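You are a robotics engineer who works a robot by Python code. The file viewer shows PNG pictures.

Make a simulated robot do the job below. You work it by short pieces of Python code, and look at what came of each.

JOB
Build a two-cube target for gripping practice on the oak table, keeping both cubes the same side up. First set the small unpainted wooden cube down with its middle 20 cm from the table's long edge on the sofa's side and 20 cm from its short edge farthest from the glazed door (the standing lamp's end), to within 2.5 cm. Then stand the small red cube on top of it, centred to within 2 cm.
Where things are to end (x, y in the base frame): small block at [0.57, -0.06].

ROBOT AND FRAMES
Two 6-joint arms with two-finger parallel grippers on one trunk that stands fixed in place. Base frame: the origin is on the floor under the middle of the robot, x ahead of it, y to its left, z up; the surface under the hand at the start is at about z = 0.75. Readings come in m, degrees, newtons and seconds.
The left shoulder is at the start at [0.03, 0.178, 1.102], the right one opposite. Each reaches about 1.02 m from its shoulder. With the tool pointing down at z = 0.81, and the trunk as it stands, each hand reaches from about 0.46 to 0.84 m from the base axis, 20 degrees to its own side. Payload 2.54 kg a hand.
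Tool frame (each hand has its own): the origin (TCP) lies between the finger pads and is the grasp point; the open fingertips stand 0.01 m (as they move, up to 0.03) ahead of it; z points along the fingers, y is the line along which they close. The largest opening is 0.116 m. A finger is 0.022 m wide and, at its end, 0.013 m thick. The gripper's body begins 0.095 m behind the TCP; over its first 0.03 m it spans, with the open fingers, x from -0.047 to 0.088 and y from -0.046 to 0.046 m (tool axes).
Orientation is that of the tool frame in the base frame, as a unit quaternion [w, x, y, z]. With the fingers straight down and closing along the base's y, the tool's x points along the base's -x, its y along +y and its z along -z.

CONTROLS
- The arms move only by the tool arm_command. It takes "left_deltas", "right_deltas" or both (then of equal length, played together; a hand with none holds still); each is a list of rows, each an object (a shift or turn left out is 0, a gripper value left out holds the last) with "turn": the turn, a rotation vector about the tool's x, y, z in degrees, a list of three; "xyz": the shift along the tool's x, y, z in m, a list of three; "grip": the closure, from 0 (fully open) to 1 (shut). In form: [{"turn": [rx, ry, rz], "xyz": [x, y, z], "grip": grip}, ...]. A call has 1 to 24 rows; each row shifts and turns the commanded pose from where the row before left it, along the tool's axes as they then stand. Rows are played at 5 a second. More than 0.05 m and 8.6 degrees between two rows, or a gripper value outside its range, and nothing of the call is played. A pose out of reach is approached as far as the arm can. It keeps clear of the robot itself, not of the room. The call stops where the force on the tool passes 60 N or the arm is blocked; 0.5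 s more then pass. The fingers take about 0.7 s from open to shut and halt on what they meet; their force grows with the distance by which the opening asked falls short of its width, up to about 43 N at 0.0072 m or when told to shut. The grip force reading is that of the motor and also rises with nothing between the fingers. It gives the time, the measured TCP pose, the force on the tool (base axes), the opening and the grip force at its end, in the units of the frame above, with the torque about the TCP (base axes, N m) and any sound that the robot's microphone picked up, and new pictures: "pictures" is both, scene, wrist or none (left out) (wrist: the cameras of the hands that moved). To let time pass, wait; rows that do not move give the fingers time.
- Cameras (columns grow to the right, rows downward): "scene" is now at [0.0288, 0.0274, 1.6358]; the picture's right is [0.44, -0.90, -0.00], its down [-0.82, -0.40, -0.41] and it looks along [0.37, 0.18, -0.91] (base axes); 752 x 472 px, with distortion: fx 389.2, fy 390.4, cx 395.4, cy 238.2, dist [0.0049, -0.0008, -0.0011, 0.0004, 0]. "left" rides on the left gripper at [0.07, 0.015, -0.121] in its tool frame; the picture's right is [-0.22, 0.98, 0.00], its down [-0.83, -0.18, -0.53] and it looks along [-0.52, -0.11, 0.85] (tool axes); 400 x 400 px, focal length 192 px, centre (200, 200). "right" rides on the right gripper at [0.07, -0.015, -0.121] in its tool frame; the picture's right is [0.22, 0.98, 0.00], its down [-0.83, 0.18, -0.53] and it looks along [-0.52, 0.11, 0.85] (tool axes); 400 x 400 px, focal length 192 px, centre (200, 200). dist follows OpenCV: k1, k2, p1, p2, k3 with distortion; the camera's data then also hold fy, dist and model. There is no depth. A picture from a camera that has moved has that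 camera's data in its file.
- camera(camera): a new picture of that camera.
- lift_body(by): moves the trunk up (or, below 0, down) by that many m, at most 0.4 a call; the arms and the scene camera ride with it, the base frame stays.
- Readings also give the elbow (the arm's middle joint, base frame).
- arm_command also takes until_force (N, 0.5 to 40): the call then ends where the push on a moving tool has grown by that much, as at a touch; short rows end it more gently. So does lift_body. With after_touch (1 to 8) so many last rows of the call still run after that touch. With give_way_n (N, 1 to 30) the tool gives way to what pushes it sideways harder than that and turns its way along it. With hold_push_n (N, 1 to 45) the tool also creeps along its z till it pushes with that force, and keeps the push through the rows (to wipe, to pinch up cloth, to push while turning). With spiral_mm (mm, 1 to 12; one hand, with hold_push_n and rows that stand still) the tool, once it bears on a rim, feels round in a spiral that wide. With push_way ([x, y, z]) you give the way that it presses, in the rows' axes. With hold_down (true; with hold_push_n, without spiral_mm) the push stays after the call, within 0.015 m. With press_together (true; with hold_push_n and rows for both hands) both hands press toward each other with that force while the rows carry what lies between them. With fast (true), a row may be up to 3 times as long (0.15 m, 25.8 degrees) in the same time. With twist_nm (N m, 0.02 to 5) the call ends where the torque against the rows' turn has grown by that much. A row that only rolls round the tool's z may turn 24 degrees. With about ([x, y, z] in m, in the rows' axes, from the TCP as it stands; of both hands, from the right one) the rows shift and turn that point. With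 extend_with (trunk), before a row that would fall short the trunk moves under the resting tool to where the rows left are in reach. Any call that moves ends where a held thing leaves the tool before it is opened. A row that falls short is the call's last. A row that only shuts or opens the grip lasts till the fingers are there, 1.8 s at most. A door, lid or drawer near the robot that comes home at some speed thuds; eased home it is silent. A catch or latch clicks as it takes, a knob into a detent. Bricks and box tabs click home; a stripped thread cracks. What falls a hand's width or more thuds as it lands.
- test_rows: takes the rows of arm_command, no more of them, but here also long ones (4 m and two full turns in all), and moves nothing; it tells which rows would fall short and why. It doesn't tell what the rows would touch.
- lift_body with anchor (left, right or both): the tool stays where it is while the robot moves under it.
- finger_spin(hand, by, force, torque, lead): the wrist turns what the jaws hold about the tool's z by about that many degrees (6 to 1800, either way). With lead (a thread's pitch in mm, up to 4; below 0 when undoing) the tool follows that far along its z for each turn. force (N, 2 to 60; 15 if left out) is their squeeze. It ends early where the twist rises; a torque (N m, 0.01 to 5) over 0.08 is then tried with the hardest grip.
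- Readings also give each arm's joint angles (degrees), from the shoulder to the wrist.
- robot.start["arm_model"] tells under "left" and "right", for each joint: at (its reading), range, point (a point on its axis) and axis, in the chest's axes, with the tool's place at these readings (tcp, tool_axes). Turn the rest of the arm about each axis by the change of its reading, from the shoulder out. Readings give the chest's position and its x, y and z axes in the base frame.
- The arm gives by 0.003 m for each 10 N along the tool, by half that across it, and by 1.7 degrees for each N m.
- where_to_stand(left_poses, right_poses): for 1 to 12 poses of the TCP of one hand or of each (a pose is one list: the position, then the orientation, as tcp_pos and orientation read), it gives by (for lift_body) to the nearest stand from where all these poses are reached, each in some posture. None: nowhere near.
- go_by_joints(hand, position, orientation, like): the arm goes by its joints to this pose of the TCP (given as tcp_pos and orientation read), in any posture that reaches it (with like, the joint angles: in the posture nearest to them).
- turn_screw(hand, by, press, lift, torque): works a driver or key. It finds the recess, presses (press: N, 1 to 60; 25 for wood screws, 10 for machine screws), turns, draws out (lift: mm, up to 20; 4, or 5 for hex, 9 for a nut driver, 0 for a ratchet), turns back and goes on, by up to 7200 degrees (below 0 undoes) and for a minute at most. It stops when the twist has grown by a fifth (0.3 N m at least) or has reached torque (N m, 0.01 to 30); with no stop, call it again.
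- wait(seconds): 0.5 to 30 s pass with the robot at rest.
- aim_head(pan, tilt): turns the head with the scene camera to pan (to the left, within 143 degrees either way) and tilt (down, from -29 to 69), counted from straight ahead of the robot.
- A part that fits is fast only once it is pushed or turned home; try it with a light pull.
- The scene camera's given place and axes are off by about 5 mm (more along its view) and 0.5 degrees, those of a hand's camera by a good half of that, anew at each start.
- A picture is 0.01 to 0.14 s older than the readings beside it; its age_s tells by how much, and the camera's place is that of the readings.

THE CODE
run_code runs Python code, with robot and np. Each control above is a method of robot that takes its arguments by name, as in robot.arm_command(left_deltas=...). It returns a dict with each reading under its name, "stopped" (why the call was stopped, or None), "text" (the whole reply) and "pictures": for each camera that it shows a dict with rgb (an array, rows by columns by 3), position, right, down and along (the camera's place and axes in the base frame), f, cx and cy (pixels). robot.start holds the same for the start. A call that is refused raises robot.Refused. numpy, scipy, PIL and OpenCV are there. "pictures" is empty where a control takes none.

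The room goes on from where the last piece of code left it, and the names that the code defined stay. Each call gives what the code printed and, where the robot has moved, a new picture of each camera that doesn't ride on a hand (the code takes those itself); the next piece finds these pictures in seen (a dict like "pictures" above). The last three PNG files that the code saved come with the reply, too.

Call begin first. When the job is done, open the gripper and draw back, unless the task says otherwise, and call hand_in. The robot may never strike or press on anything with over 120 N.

Request:
begin()

```text
The code runs in /workdir/runs/start0.
time: 0.0
left_tcp_pos: [0.415, 0.2584, 0.9962]
left_orientation: [0.0, 0.0, 1.0, 0.0]
left_force: [-0.3, 0.1, 0.1]
left_wrist_torque: [0.02, -0.01, 0.02]
left_opening: 0.116
left_gripper_force: 0.0
left_joint angles: [11.7, 6.6, 0.0, 130.0, 0.0, 89.9, -11.7]
left_elbow: [0.0713, 0.1881, 1.4558]
right_tcp_pos: [0.49, -0.1736, 0.9971]
right_orientation: [-0.001, 0.0, 1.0, 0.0]
right_force: [0.4, -0.6, 0.6]
right_wrist_torque: [0.02, 0.01, -0.01]
right_opening: 0.1161
right_gripper_force: 0.0
right_joint angles: [-0.6, 16.0, 0.0, 127.3, 0.0, 89.9, 0.6]
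right_elbow: [0.1268, -0.1759, 1.4416]
trunk travel left (down, up): [-0.15, 0.39]
chest position: [0.0015, 0.0004, 1.1007]
chest axes: [[1.0, 0.0004, -0.0023], [-0.0004, 1.0, -0.0002], [0.0023, 0.0002, 1.0]]
head pan, tilt: [26.1, 65.7]
at 0 s; pictures: scene
```

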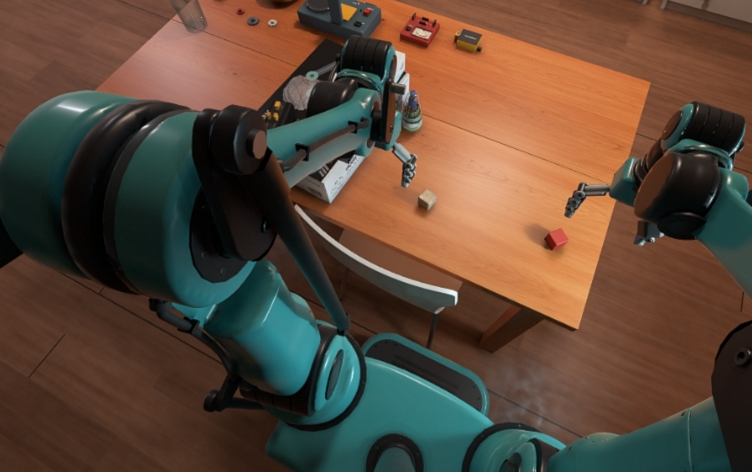

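```python
from PIL import Image
import cv2, json
print({k:(v if k!='pictures' else list(v)) for k,v in robot.start.items() if k not in ('text',)})
def save(p,name,scale=1):
    im=Image.fromarray(p['rgb'])
    if scale!=1: im=im.resize((int(im.width*scale),int(im.height*scale)),Image.LANCZOS)
    im.save(name)
s0=robot.start['pictures']['scene']
print({k:v for k,v in s0.items() if k!='rgb'})
save(s0,'s0.png',2)
l0=robot.camera(camera='left')['pictures']['left']; r0=robot.camera(camera='right')['pictures']['right']
save(l0,'l0.png',2); save(r0,'r0.png',2)
print({k:v for k,v in r0.items() if k!='rgb'})
```

```text
{'stopped': None, 'time': 0.0, 'left_tcp_pos': [0.415, 0.2584, 0.9962], 'left_orientation': [0.0, 0.0, 1.0, 0.0], 'left_force': [-0.3, 0.1, 0.1], 'left_wrist_torque': [0.02, -0.01, 0.02], 'left_opening': 0.116, 'left_gripper_force': 0.0, 'left_joint angles': [11.7, 6.6, 0.0, 130.0, 0.0, 89.9, -11.7], 'left_elbow': [0.0713, 0.1881, 1.4558], 'right_tcp_pos': [0.49, -0.1736, 0.9971], 'right_orientation': [-0.001, 0.0, 1.0, 0.0], 'right_force': [0.4, -0.6, 0.6], 'right_wrist_torque': [0.02, 0.01, -0.01], 'right_opening': 0.1161, 'right_gripper_force': 0.0, 'right_joint angles': [-0.6, 16.0, 0.0, 127.3, 0.0, 89.9, 0.6], 'right_elbow': [0.1268, -0.1759, 1.4416], 'trunk travel left (down, up)': [-0.15, 0.39], 'chest position': [0.0015, 0.0004, 1.1007], 'chest axes': [[1.0, 0.0004, -0.0023], [-0.0004, 1.0, -0.0002], [0.0023, 0.0002, 1.0]], 'head pan, tilt': [26.1, 65.7], 'pictures': ['scene', 'right', 'left'], 'arm_model': {'left': {'at': [11.69, 6.63, 0.0, 130.01, 0.0, 89.91, -11.66], 'range': [[-129.0, 129.0], [-52.0, 84.0], [0.0, 0.0], [28.0, 167.0], [-164.0, 164.0], [-115.0, 115.0], [-172.0, 172.0]], 'point': [[0.0278, 0.1779, -0.1623], [0.0274, 0.1779, 0.0014], [0.0392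, 0.1803, 0.1068], [0.0666, 0.1861, 0.3527], [0.312, 0.2368, 0.1435], [0.4099, 0.2571, 0.1437], [0.4101, 0.2571, 0.0787]], 'axis': [[-0.0023, -0.0002, 1.0], [0.0, 0.0, 0.0], [0.0, 0.0, 0.0], [0.0, 0.0, 0.0], [-0.9793, -0.2026, -0.0023], [-0.2026, 0.9793, -0.0003], [-0.0038, -0.0005, 1.0]], 'slides': [False, False, False, False, False, False, False], 'tcp': [0.4108, 0.2572, -0.1013], 'tool_axes': [[-1.0, -0.0005, -0.0038], [-0.0005, 1.0, 0.0005], [0.0038, 0.0005, -1.0]]}, 'right': {'at': [-0.59, 15.99, 0.0, 127.28, -0.02, 89.91, 0.58], 'range': [[-129.0, 129.0], [-52.0, 84.0], [0.0, 0.0], [28.0, 167.0], [-164.0, 164.0], [-115.0, 115.0], [-172.0, 172.0]], 'point': [[0.0278, -0.1783, -0.1624], [0.0274, -0.1784, 0.0013], [0.0564, -0.1781, 0.1034], [0.124, -0.1774, 0.3415], [0.3842, -0.1747, 0.1444], [0.4842, -0.1737, 0.1446], [0.4844, -0.1737, 0.0796]], 'axis': [[0.0023, 0.0002, -1.0], [0.0, 0.0, 0.0], [0.0, 0.0, 0.0], [0.0, 0.0, 0.0], [1.0, 0.0104, 0.0023], [-0.0104, 0.9999, -0.0002], [0.0039, -0.0001, -1.0]], 'slides': [False, False, False, False, False, False, False], 'tcp': [0.4851, -0.1737, -0.1004], 'tool_axes': [[-1.0, -0.0002, -0.0039], [-0.0002, 1.0, -0.0001], [0.0039, -0.0001, -1.0]]}}}
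{'position': array([0.0288, 0.0274, 1.6358]), 'right': array([ 4.406e-01, -8.977e-01, -8.000e-04]), 'down': array([-0.8189, -0.4015, -0.4101]), 'along': array([ 0.3678,  0.1814, -0.912 ]), 'f': 389.2, 'cx': 395.4, 'cy': 238.2, 'fy': 390.4, 'dist': array([ 0.0049, -0.0008, -0.0011,  0.0004,  0.    ]), 'model': 'radial', 'age_s': 0.033}
{'position': array([ 0.42  , -0.1888,  1.1168]), 'right': array([-0.217 ,  0.9762, -0.0013]), 'down': array([0.8259, 0.1842, 0.5328]), 'along': array([ 0.5204,  0.1145, -0.8462]), 'f': 191.9, 'cx': 200.0, 'cy': 200.0, 'age_s': 0.048}
at 0 s; pictures: s0.png, l0.png, r0.png
```

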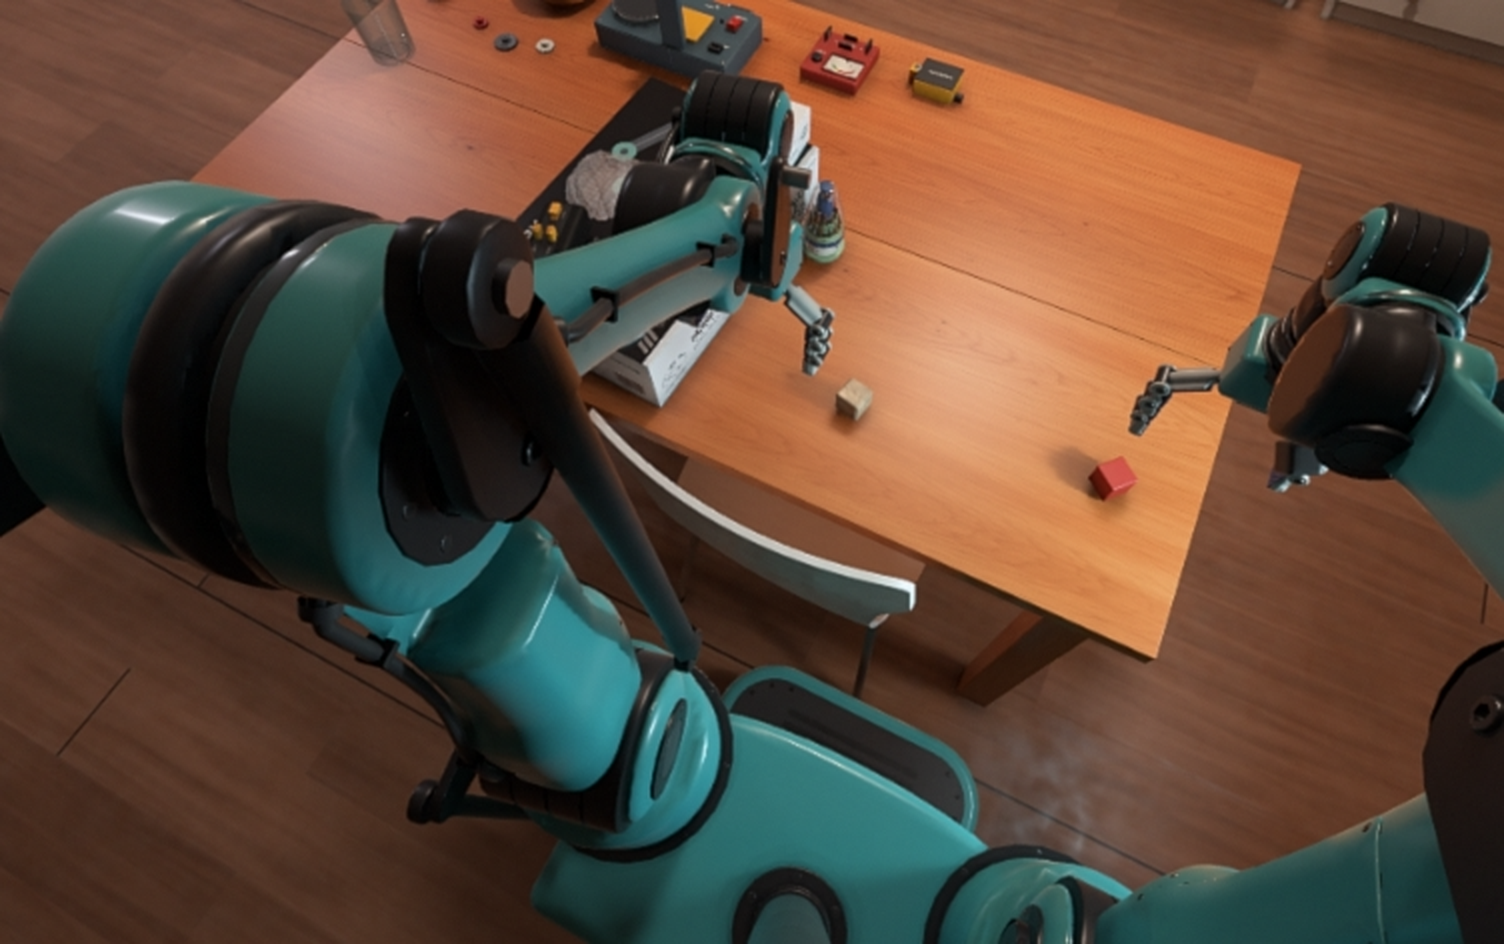

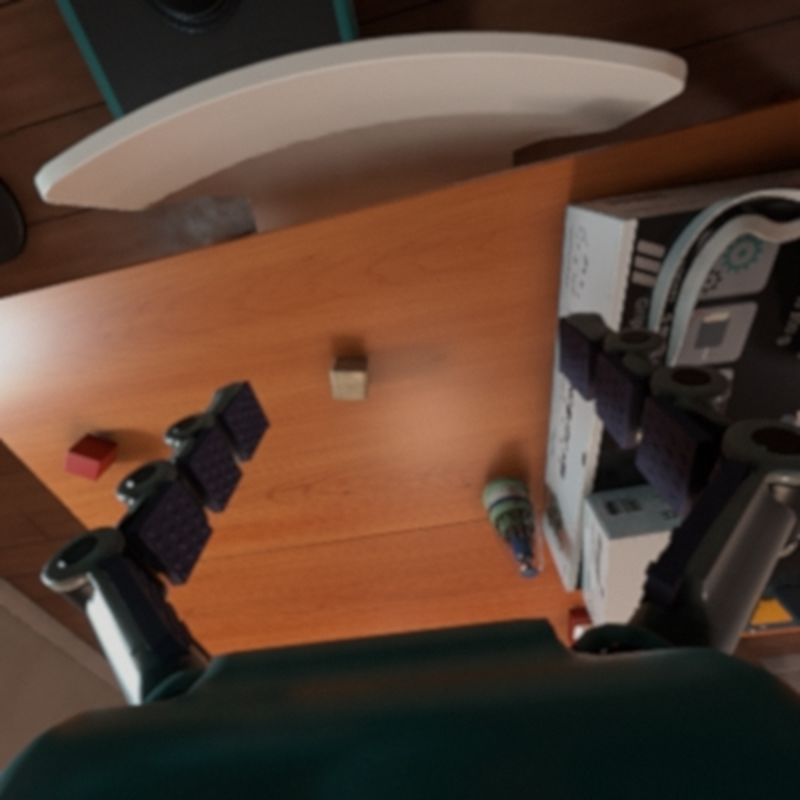

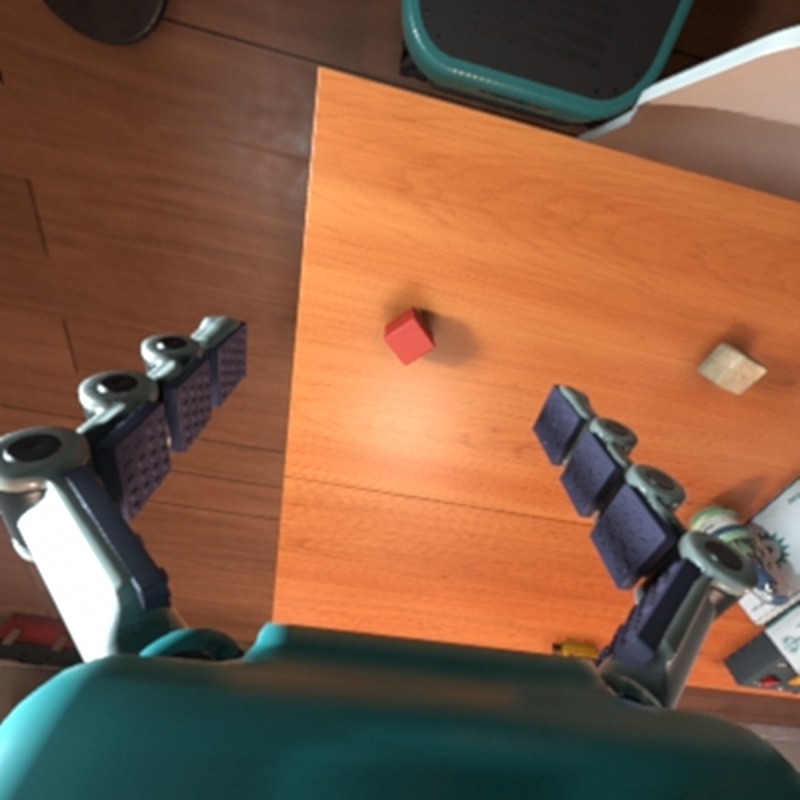

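```python
def ray(p,u,v):
    f=p['f']; fy=p.get('fy',f)
    if 'dist' in p:
        K=np.array([[f,0,p['cx']],[0,fy,p['cy']],[0,0,1.]])
        x,y=cv2.undistortPoints(np.array([[[u,v]]],float),K,np.array(p['dist'],float))[0,0]
    else:
        x,y=(u-p['cx'])/f,(v-p['cy'])/fy
    d=np.array(p['right'])*x+np.array(p['down'])*y+np.array(p['along'])
    return np.array(p['position']),d/np.linalg.norm(d)
def onz(p,u,v,z):
    o,d=ray(p,u,v); return o+d*(z-o[2])/d[2]
def proj(p,X):
    X=np.atleast_2d(X)-np.array(p['position'])
    c=np.stack([X@p['right'],X@p['down'],X@p['along']],1)
    K=np.array([[p['f'],0,p['cx']],[0,p.get('fy',p['f']),p['cy']],[0,0,1.]])
    return cv2.projectPoints(c,np.zeros(3),np.zeros(3),K,np.array(p.get('dist',np.zeros(5)),float))[0][:,0]
def tri(obs):
    A=np.zeros((3,3));b=np.zeros(3)
    for p,u,v in obs:
        o,d=ray(p,u,v);M=np.eye(3)-np.outer(d,d);A+=M;b+=M@o
    return np.linalg.solve(A,b)
np.set_printoptions(precision=4,suppress=True)
print('corner near',onz(s0,578,329,.75),onz(r0,159.5,34,.75),tri([(s0,578,329),(r0,159.5,34)]))
print('corner far',onz(s0,650,82,.75))
print('near edge',onz(s0,292,201,.75),onz(r0,399,101,.75),onz(l0,0,149,.75),onz(l0,399,50,.75))
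print('wood',tri([(s0,427,200),(r0,366,184),(l0,174.5,190)]))
print('red',tri([(s0,556.5,239.5),(r0,205,168.5),(l0,45.5,228.5)]))
ims=[]
for pan,tilt in [(-120,20),(-60,20),(0,15),(60,15),(120,15)]:
    r=robot.aim_head(pan=pan,tilt=tilt); ims.append(r['pictures']['scene']['rgb'])
ims.append(np.zeros_like(ims[0]))
Image.fromarray(np.vstack([np.hstack(ims[0:2]),np.hstack(ims[2:4]),np.hstack(ims[4:6])])).save('room.png')
r=robot.aim_head(pan=0,tilt=60); s1=r['pictures']['scene']; save(s1,'s1.png',2)
```

```text
corner near [ 0.3661 -0.2649  0.75  ] [ 0.3784 -0.2592  0.75  ] [ 0.3748 -0.2674  0.7292]
corner far [ 1.188  -0.2605  0.75  ]
near edge [0.3624 0.4923 0.75  ] [0.3773 0.1484 0.75  ] [ 0.3737 -0.132   0.75  ] [0.3735 0.578  0.75  ]
wood [0.5206 0.1781 0.7664]
red [ 0.5573 -0.1513  0.7673]
at 12 s; pictures: scene, room.png, s1.png
```

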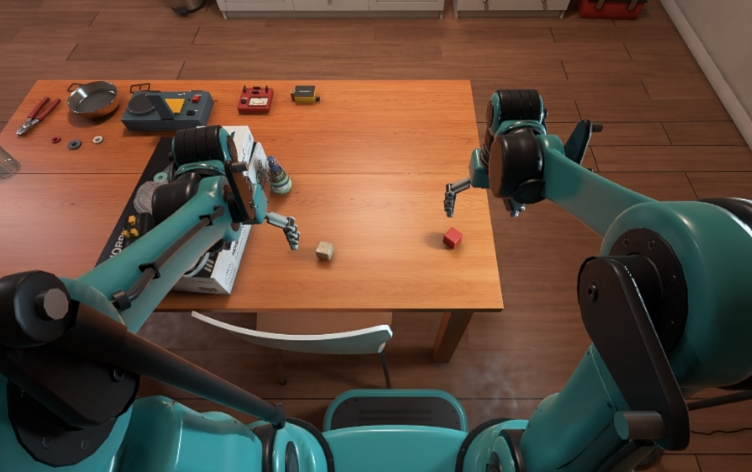

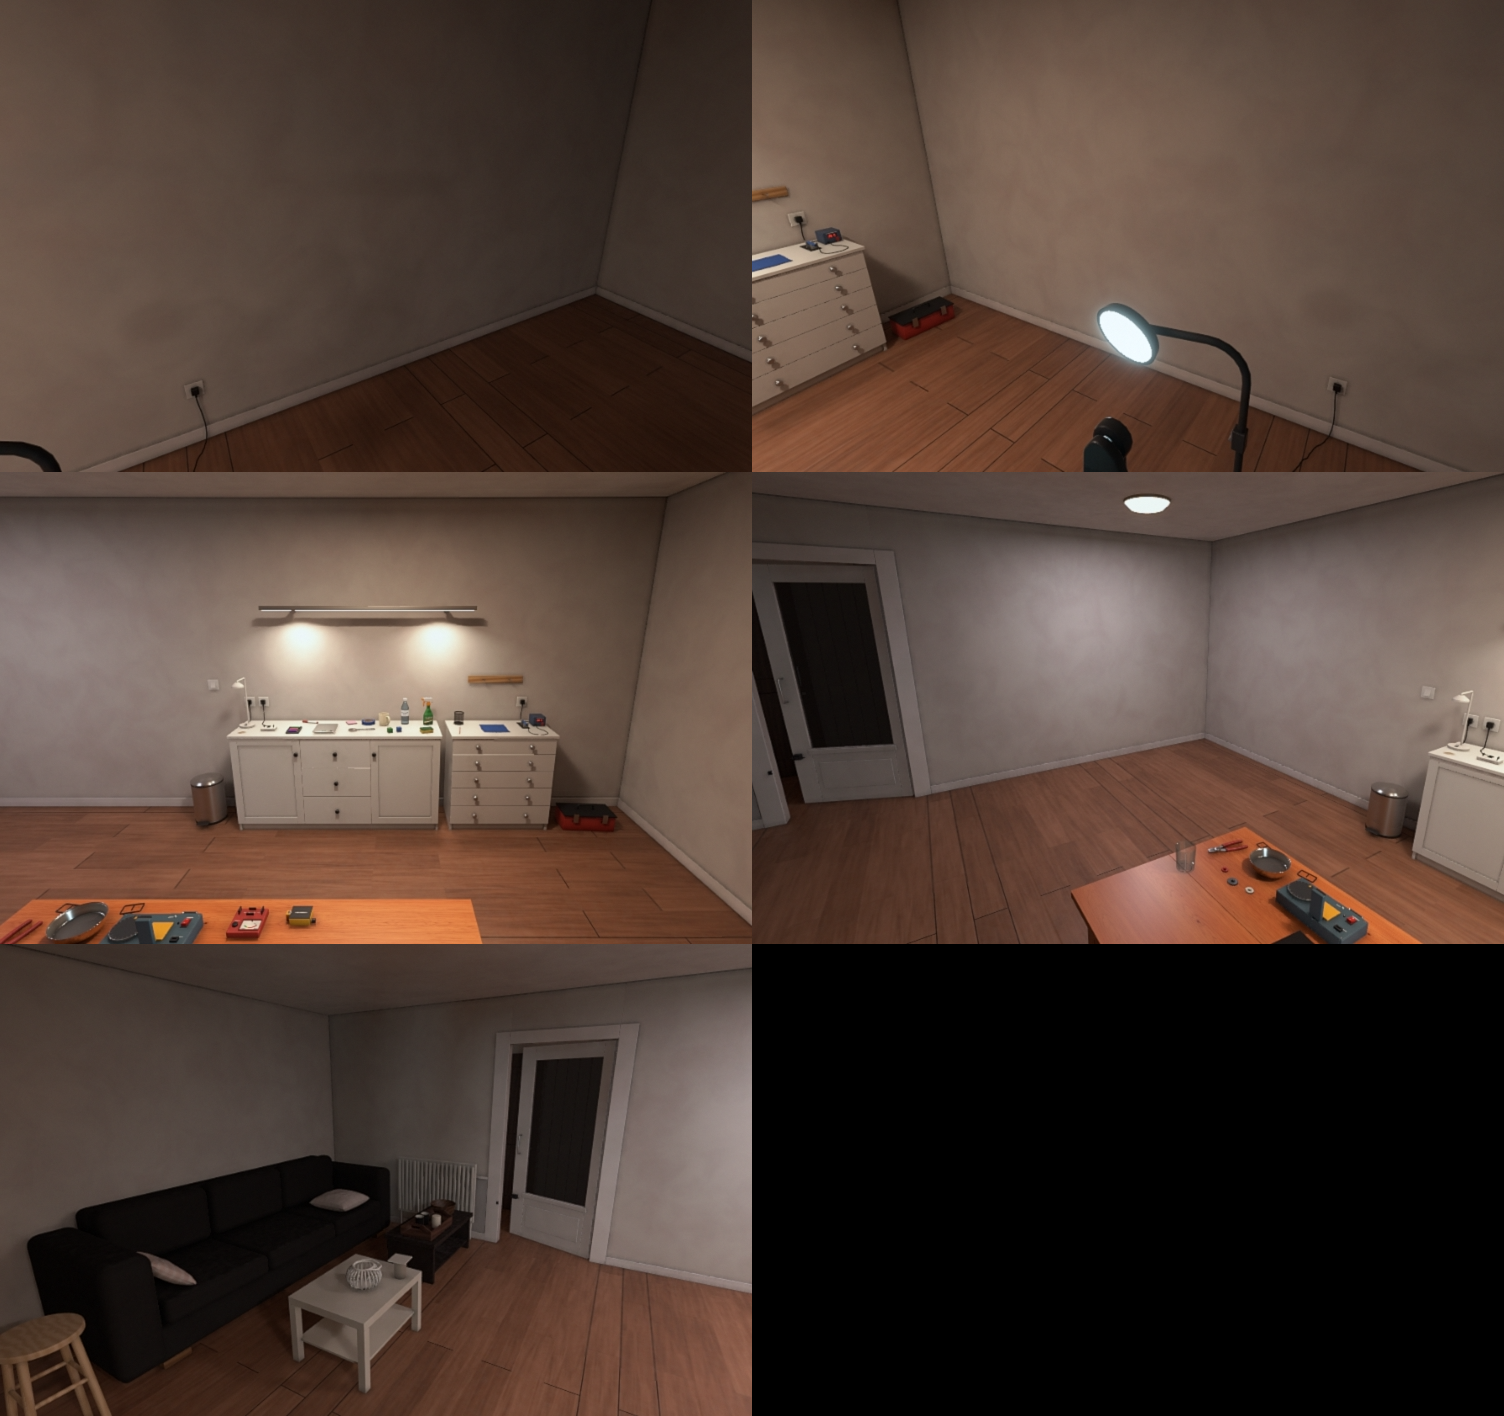

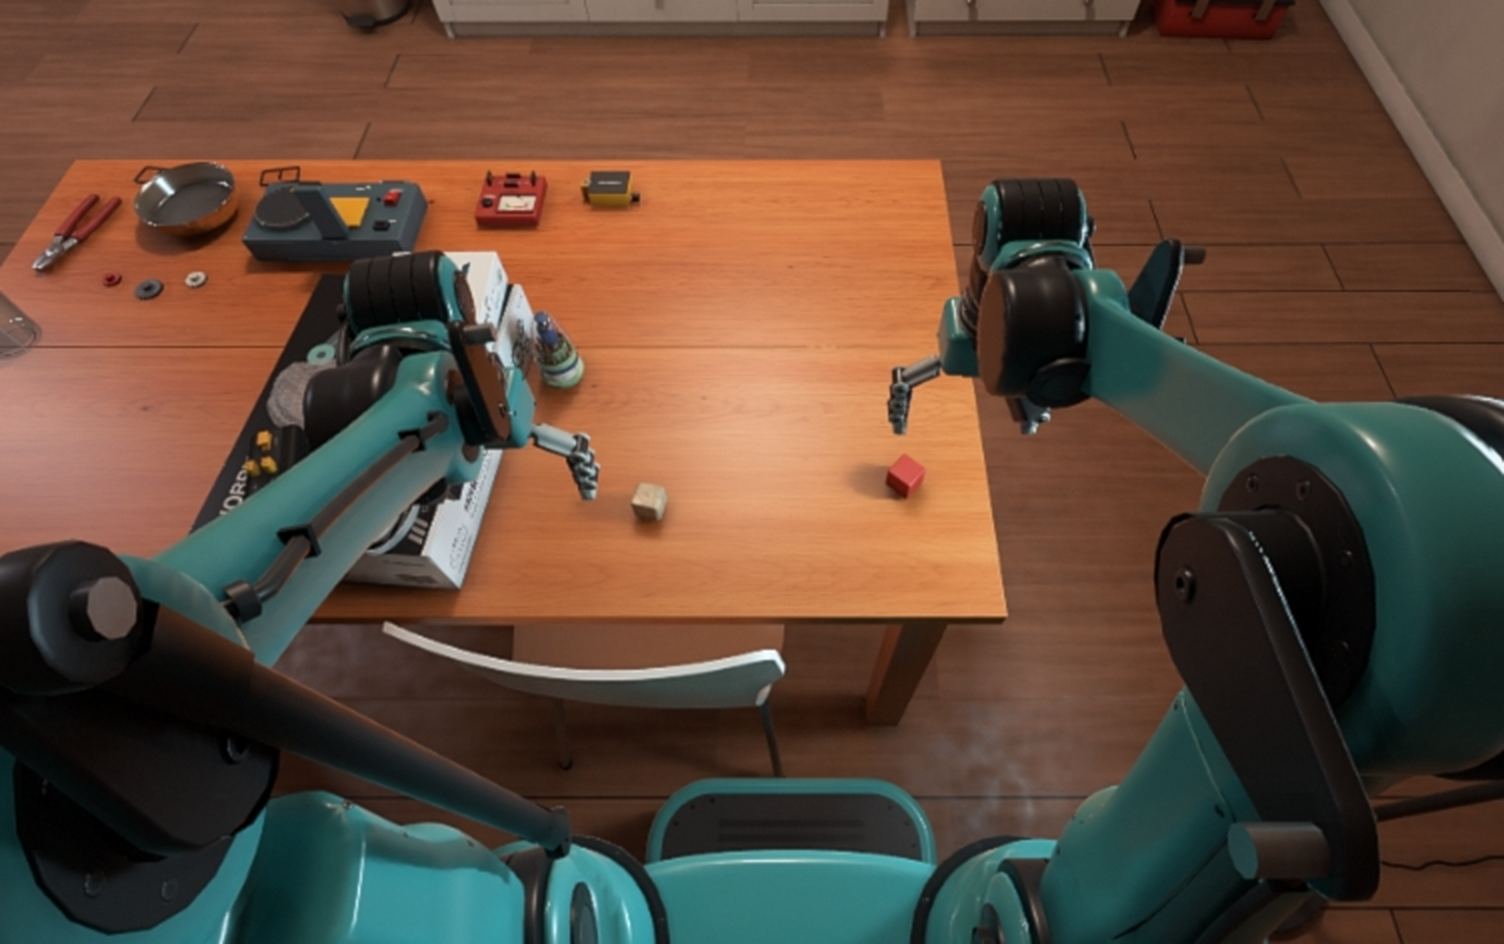

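```python
def crop(p,u,v,h=25,s=12):
    u0,v0=int(u-h),int(v-h)
    im=Image.fromarray(p['rgb']).crop((u0,v0,u0+2*h,v0+2*h)).resize((2*h*s,2*h*s),Image.BICUBIC)
    return np.array(im),(u0,v0)
W=np.array([.5206,.1781,.7664]);Rd=np.array([.5573,-.1513,.7673])
rows=[]
for X in (W,Rd):
    row=[]
    for p in (s1,l0,r0):
        u,v=proj(p,X)[0]; c,o=crop(p,u,v,20,12); print(o); row.append(c)
    rows.append(np.hstack(row))
Image.fromarray(np.vstack(rows)).save('crops.png')
print(onz(s1,503,308,.75),onz(s1,470.5,80,.75),onz(s1,200,309,.75))
```

```text
(305, 227)
(153, 167)
(345, 162)
(433, 214)
(24, 207)
(183, 145)
[ 0.3633 -0.258   0.75  ] [ 1.1817 -0.2589  0.75  ] [0.361  0.4677 0.75  ]
at 12 s; pictures: crops.png
```

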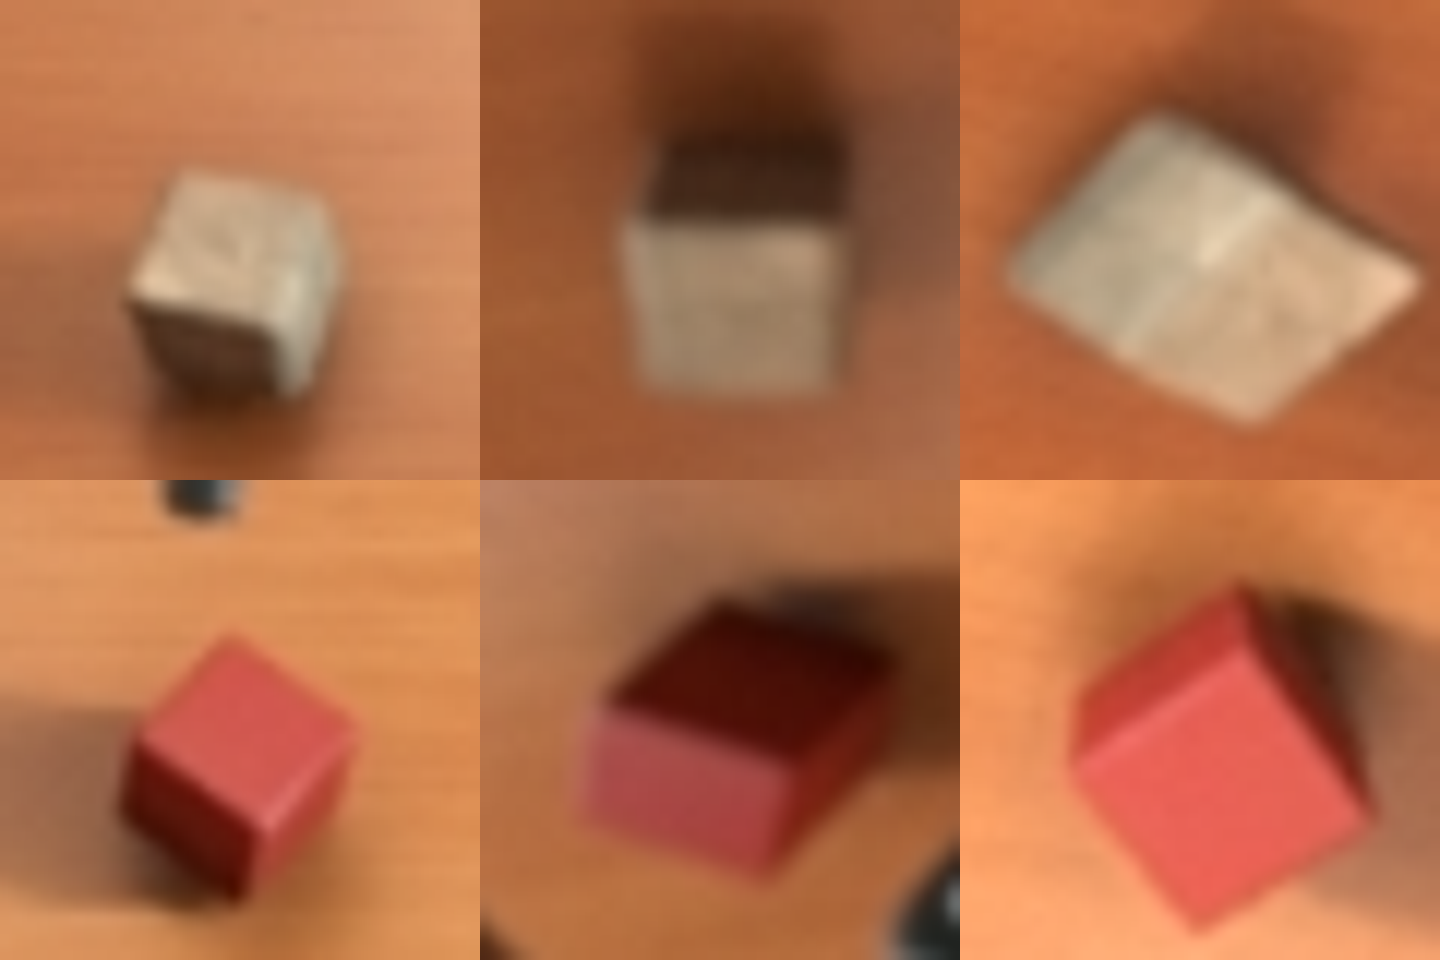

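```python
def px(o,pts,s=12): return [(o[0]+x/s-.5,o[1]+y/s-.5) for x,y in pts]
def top(p,pts,z):
    P=np.array([onz(p,u,v,z) for u,v in pts]); e=np.roll(P,-1,0)-P
    ang=np.degrees(np.arctan2(e[:,1],e[:,0])); 
    a=np.degrees(np.angle(np.mean(np.exp(4j*np.radians(ang)))))/4
    print(P.mean(0),np.linalg.norm(e,axis=1),ang,a); return P.mean(0),a
for z in (.78,):
    top(s1,px((305,227),[(185,170),(325,197),(275,322),(128,297)]),z)
    top(l0,px((153,167),[(142,222),(368,222),(355,390),(160,390)]),z)
    top(r0,px((345,162),[(315,195),(462,283),(295,428),(160,352)]),z)
    top(s1,px((433,214),[(232,152),(358,252),(265,348),(138,250)]),z)
    top(r0,px((183,145),[(282,168),(412,340),(238,455),(112,290)]),z)
    top(l0,px((24,207),[(118,232),(312,285),(285,405),(100,342)]),z)
print('bottle',tri([(s1,281,185),(l0,251,249)]), 'bottle top',tri([(s1,271,158),(l0,264,286)]))
print('box corner',tri([(s1,229,293),(l0,284,103)]),tri([(s1,211,279),(l0,319,110)]))
print('chair',tri([(s1,389,327),(l0,19,92)]),tri([(s1,192,312),(l0,342,32)]))
```

```text
[0.5133 0.1812 0.78  ] [0.0309 0.0308 0.0318 0.0317] [-102.2183  164.9341   79.3318  -16.4724] -13.606457809023155
[0.5239 0.1796 0.78  ] [0.0375 0.033  0.0339 0.0328] [  77.5877  -19.0007 -102.4106  167.3716] -14.091658420957689
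[0.5255 0.1813 0.78  ] [0.0355 0.0314 0.0331 0.0315] [  75.8616  -14.6458 -104.1816  169.6612] -13.330884827769614
[ 0.5501 -0.1487  0.78  ] [0.0355 0.032  0.0349 0.0329] [-134.9447  137.2644   46.5636  -41.7361] -43.21281540242818
[ 0.5617 -0.1495  0.78  ] [0.0354 0.0342 0.0351 0.033 ] [  49.1632  -40.8719 -132.8541  139.6299] -41.2325218833873
[ 0.5625 -0.1569  0.78  ] [0.0341 0.0366 0.0338 0.0324] [  54.7691  -42.9124 -132.3488  137.0869] -40.88364764064413
bottle [0.7016 0.3155 0.7939] bottle top [0.7189 0.3213 0.881 ]
box corner [0.4157 0.4212 0.7162] [0.4274 0.4493 0.7779]
chair [0.3029 0.0136 0.7995] [0.3345 0.4559 0.8055]
at 12 s; pictures: none, as the robot has not moved
```

```python
r=robot.aim_head(pan=-55,tilt=42); s2=r['pictures']['scene']; save(s2,'s2.png',2)
print('lamp base',onz(r0,52,0,0.02))
print(s2['position'])
r=robot.aim_head(pan=0,tilt=60)
```

```text
lamp base [ 0.2845 -0.8391  0.02  ]
[ 0.0235 -0.0702  1.6667]
at 15 s; pictures: scene, s2.png
```

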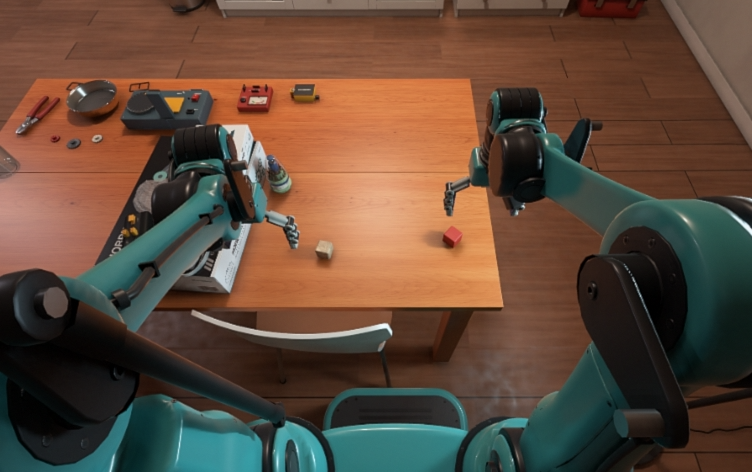

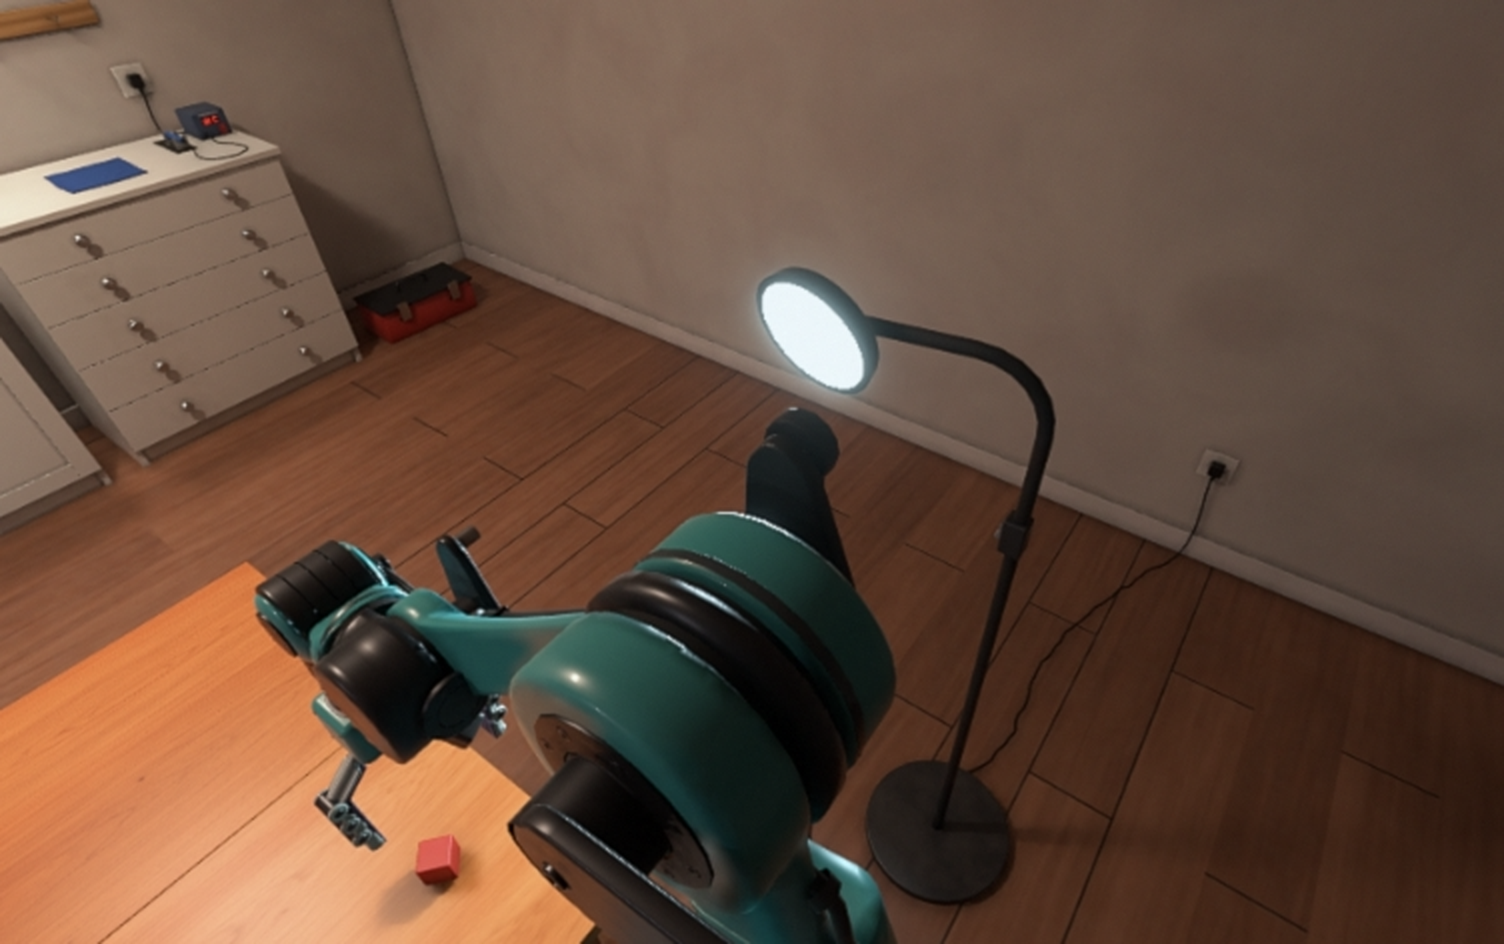

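```python
from scipy.spatial.transform import Rotation as Rot
state=dict(r)
def Rq(q): return Rot.from_quat([q[1],q[2],q[3],q[0]])
DOWN=Rq([0,0,1,0])
def yawR(a): return Rot.from_euler('z',a,degrees=True)*DOWN
def pose(h): return np.array(state[h+'_tcp_pos']),Rq(state[h+'_orientation'])
def rows_to(h,pos,R=None,step=.025,astep=6,grip=None,n=None):
    p0,R0=pose(h); R=R0 if R is None else R; pos=np.array(pos,float)
    rv=(R0.inv()*R).as_rotvec()
    n=n or max(1,int(np.ceil(max(np.linalg.norm(pos-p0)/step,np.degrees(np.linalg.norm(rv))/astep))))
    rows=[];Rc=R0
    for i in range(n):
        row={'xyz':[float(x) for x in Rc.inv().apply((pos-p0)/n)],'turn':[float(x) for x in np.degrees(rv/n)]}
        if grip is not None: row['grip']=grip
        rows.append(row); Rc=Rc*Rot.from_rotvec(rv/n)
    return rows
def show(h):
    p,R=pose(h); e=(R*DOWN.inv()).as_euler('xyz',degrees=True)
    print(h,'pos',p,'rpy',e.round(1),'F',state[h+'_force'],'open',state[h+'_opening'],'gf',state[h+'_gripper_force'],'stopped',state['stopped'])
def cmd(h,rows,**k):
    global state
    r=robot.arm_command(**{h+'_deltas':rows},**k); state=dict(r); show(h); return r
def go(h,pos,R=None,step=.025,grip=None,n=None,**k):
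    return cmd(h,rows_to(h,pos,R,step=step,grip=grip,n=n),**k)
def cam(h): return robot.camera(camera=h)['pictures'][h]
r=go('right',[.47,-.33,1.0],yawR(0)); print(r['text'])
r=go('left',[.523,.18,.97],yawR(-13.6))
r=go('left',[.523,.18,.86],yawR(-13.6),grip=.45); print(r['text'])
l1=cam('left'); save(l1,'l1.png',2)
```

```text
right pos [ 0.4681 -0.3281  1.0025] rpy [0.  0.1 0. ] F [-0.7, -0.2, 0.3] open 0.1161 gf 0.1 stopped None
time: 17.8
left_tcp_pos: [0.4155, 0.2572, 0.9971]
left_orientation: [-0.001, 0.0, 1.0, 0.0]
left_force: [0.3, 0.5, 0.4]
left_wrist_torque: [-0.02, 0.03, 0.0]
left_opening: 0.116
left_gripper_force: 0.1
left_joint angles: [11.6, 6.7, 0.0, 130.0, 0.0, 90.0, -11.6]
left_elbow: [0.0713, 0.1881, 1.4558]
right_tcp_pos: [0.4681, -0.3281, 1.0025]
right_orientation: [-0.001, 0.0, 1.0, 0.0]
right_force: [-0.7, -0.2, 0.3]
right_wrist_torque: [0.02, 0.01, -0.01]
right_opening: 0.1161
right_gripper_force: 0.1
right_joint angles: [19.1, 16.1, 0.0, 126.0, 0.0, 89.9, -19.1]
right_elbow: [0.1236, -0.2107, 1.4427]
right joints allow a turn about the tool's z of: [190.0, -150.0]
trunk travel left (down, up): [-0.15, 0.39]
chest position: [0.0014, 0.0, 1.1007]
chest axes: [[1.0, 0.0, -0.0022], [0.0, 1.0, 0.0002], [0.0022, -0.0002, 1.0]]
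head pan, tilt: [-0.1, 60.1]
left pos [0.5218 0.1799 0.9724] rpy [  0.1  -0.1 -13.6] F [0.3, -0.3, -0.1] open 0.116 gf 0.2 stopped None
left pos [0.5224 0.1816 0.859 ] rpy [  0.1  -0.1 -13.6] F [1.0, -0.1, -0.7] open 0.0632 gf 0.1 stopped None
time: 21.8
left_tcp_pos: [0.5224, 0.1816, 0.859]
left_orientation: [0.001, 0.118, 0.993, 0.001]
left_force: [1.0, -0.1, -0.7]
left_wrist_torque: [0.0, 0.01, 0.0]
left_opening: 0.0632
left_gripper_force: 0.1
left_joint angles: [0.4, 37.4, 0.0, 147.8, -0.1, 89.7, -13.9]
left_elbow: [0.2456, 0.1817, 1.3832]
right_tcp_pos: [0.4694, -0.3295, 1.0026]
right_orientation: [-0.001, 0.0, 1.0, 0.0]
right_force: [0.2, -1.0, 0.5]
right_wrist_torque: [-0.01, 0.04, -0.02]
right_opening: 0.1161
right_gripper_force: 0.1
right_joint angles: [19.2, 16.0, 0.0, 125.9, 0.0, 89.9, -19.2]
right_elbow: [0.1236, -0.2107, 1.4427]
left joints allow a turn about the tool's z of: [150.0, -180.0]
trunk travel left (down, up): [-0.15, 0.39]
chest position: [0.0028, -0.001, 1.1016]
chest axes: [[1.0, 0.0, -0.0027], [0.0, 1.0, 0.0004], [0.0027, -0.0004, 1.0]]
head pan, tilt: [-0.1, 60.1]
at 22 s; pictures: scene, l1.png
```

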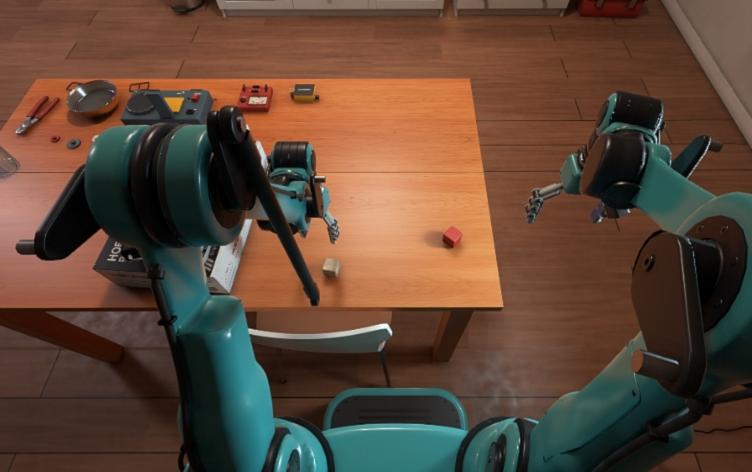

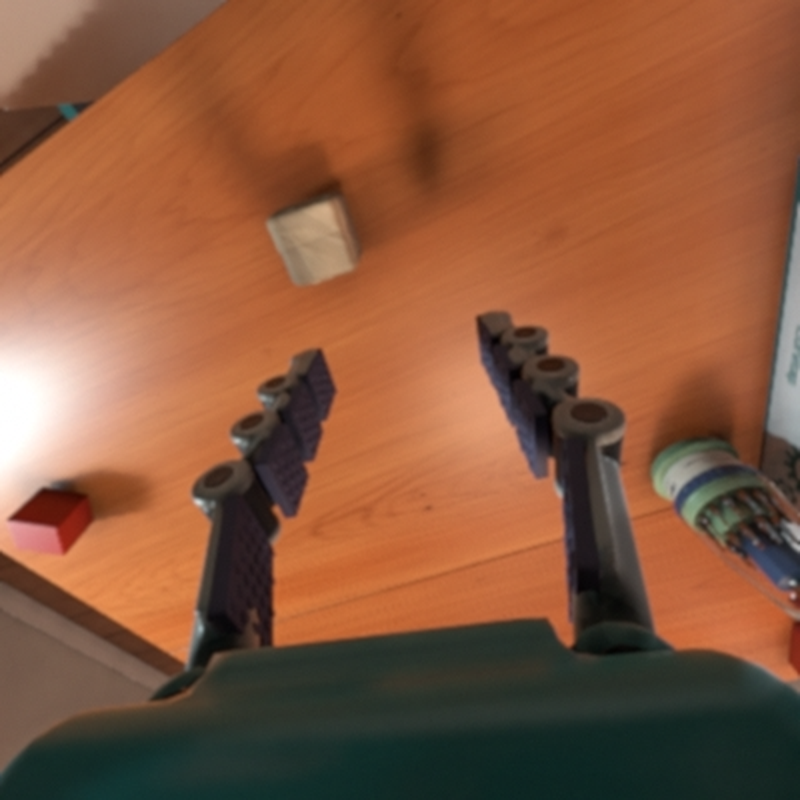

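```python
s3=seen['scene']
print(onz(s3,331,268,.766), onz(s1,324.5,250.5,.766), onz(l1,157,119,.766))
w=robot.wait(seconds=2); state=dict(w); print([l for l in w['text'].split('\n') if 'sound' in l.lower()], w.keys())
l2=cam('left'); s4=cam('scene'); r2=cam('right')
X=onz(l1,157,119,.766)
row=[]
for p,h in ((l1,30),(l2,30),(s3,20),(s4,20)):
    u,v=proj(p,X)[0]; c,o=crop(p,u,v,h,240//h); print(o,240//h); row.append(c)
Image.fromarray(np.vstack([np.hstack(row[:2]),np.hstack(row[2:])])).save('crops.png')
save(s4,'s4.png',2); save(r2,'r2.png',2)
```

```text
[0.4587 0.1591 0.766 ] [0.5108 0.1807 0.766 ] [0.4695 0.1568 0.766 ]
[] dict_keys(['stopped', 'text', 'time', 'left_tcp_pos', 'left_orientation', 'left_force', 'left_mean force', 'left_wrist_torque', 'left_opening', 'left_gripper_force', 'left_joint angles', 'left_elbow', 'right_tcp_pos', 'right_orientation', 'right_force', 'right_mean force', 'right_wrist_torque', 'right_opening', 'right_gripper_force', 'right_joint angles', 'right_elbow', 'trunk travel left (down, up)', 'chest position', 'chest axes', 'head pan, tilt', 'pictures'])
(126, 89) 8
(126, 88) 8
(312, 244) 12
(312, 244) 12
at 24 s; pictures: scene, crops.png, s4.png, r2.png
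```

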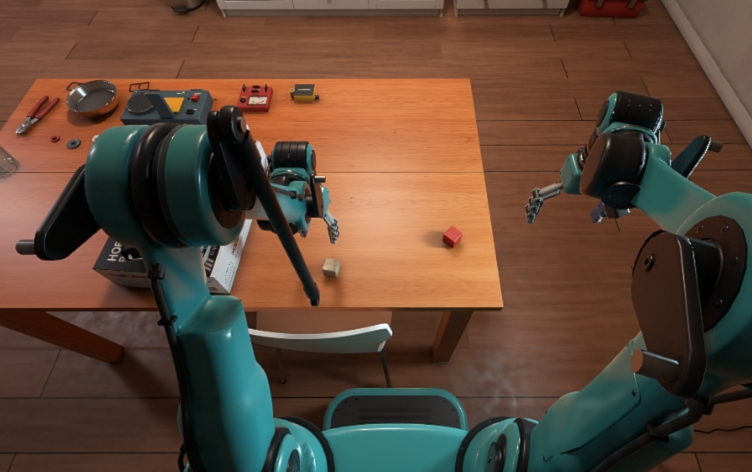

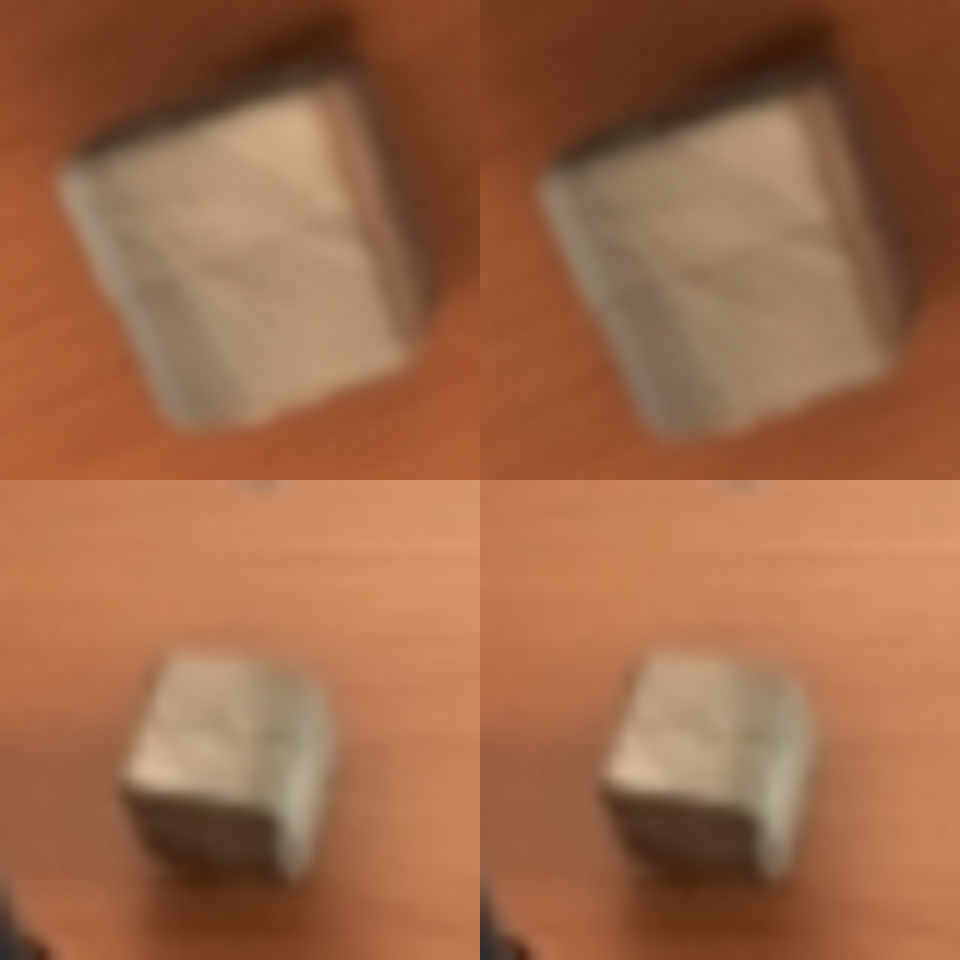

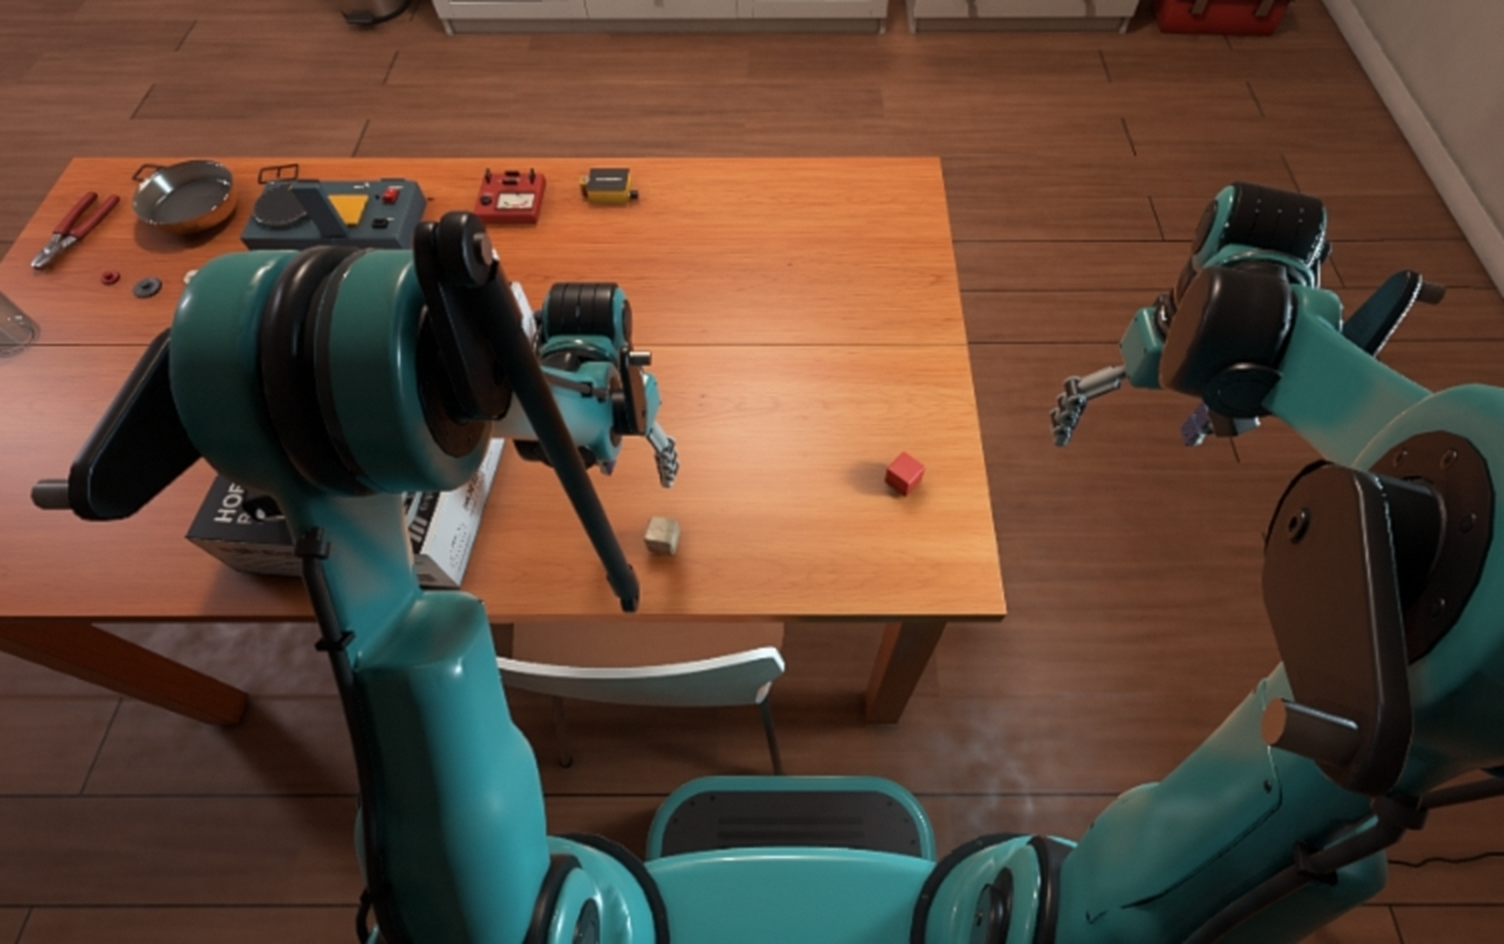

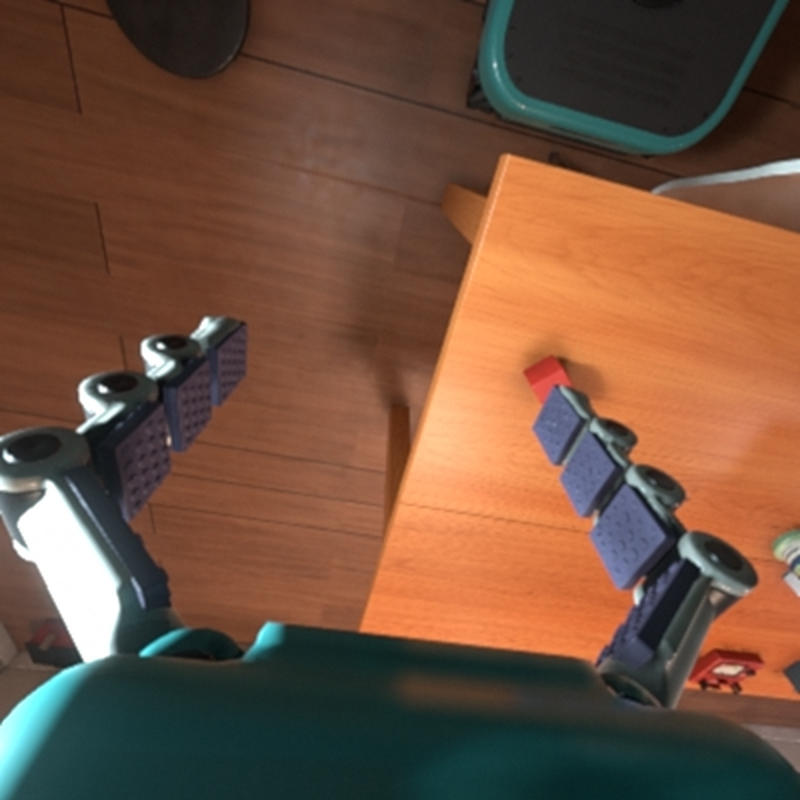

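```python
c,a=top(l2,px((126,88),[(60,182),(322,90),(407,365),(185,447)],8),.782)
top(s4,px((312,244),[(165,165),(325,190),(285,330),(122,305)],12),.782)
print(robot.test_rows(left_deltas=rows_to('left',[c[0],c[1],.86],yawR(a),n=1)+[{'xyz':[0,0,.09]}])['text'])
r=go('left',[c[0],c[1],.845],yawR(a),step=.015)
l3=cam('left'); 
def draw(p,name,pts,scale=2):
    im=cv2.resize(p['rgb'],None,fx=scale,fy=scale,interpolation=cv2.INTER_CUBIC)
    for u,v in proj(p,np.array(pts)):
        cv2.circle(im,(int((u+.5)*scale),int((v+.5)*scale)),2,(0,255,0),-1)
    Image.fromarray(im).save(name)
p,R=pose('left')
draw(l3,'l3.png',[p+R.apply([0,y,z]) for y in (-.0316,0,.0316) for z in (0,.01,.02,.03)]+[[p[0],p[1],.782]],3)
```

```text
[0.4707 0.1584 0.782 ] [0.0334 0.0317 0.0311 0.033 ] [ 80.9301 -11.7051 -96.6313 172.3551] -8.759846408882128
[0.4617 0.159  0.782 ] [0.0339 0.0321 0.034  0.0323] [-99.8193 169.4845  80.5116 -10.5965] -10.104966465221848
every row is in reach
left pos [0.4703 0.1586 0.8453] rpy [-0.2 -0.  -8.8] F [0.1, 1.0, 0.5] open 0.0632 gf 0.0 stopped None
at 25 s; pictures: scene, l3.png
```

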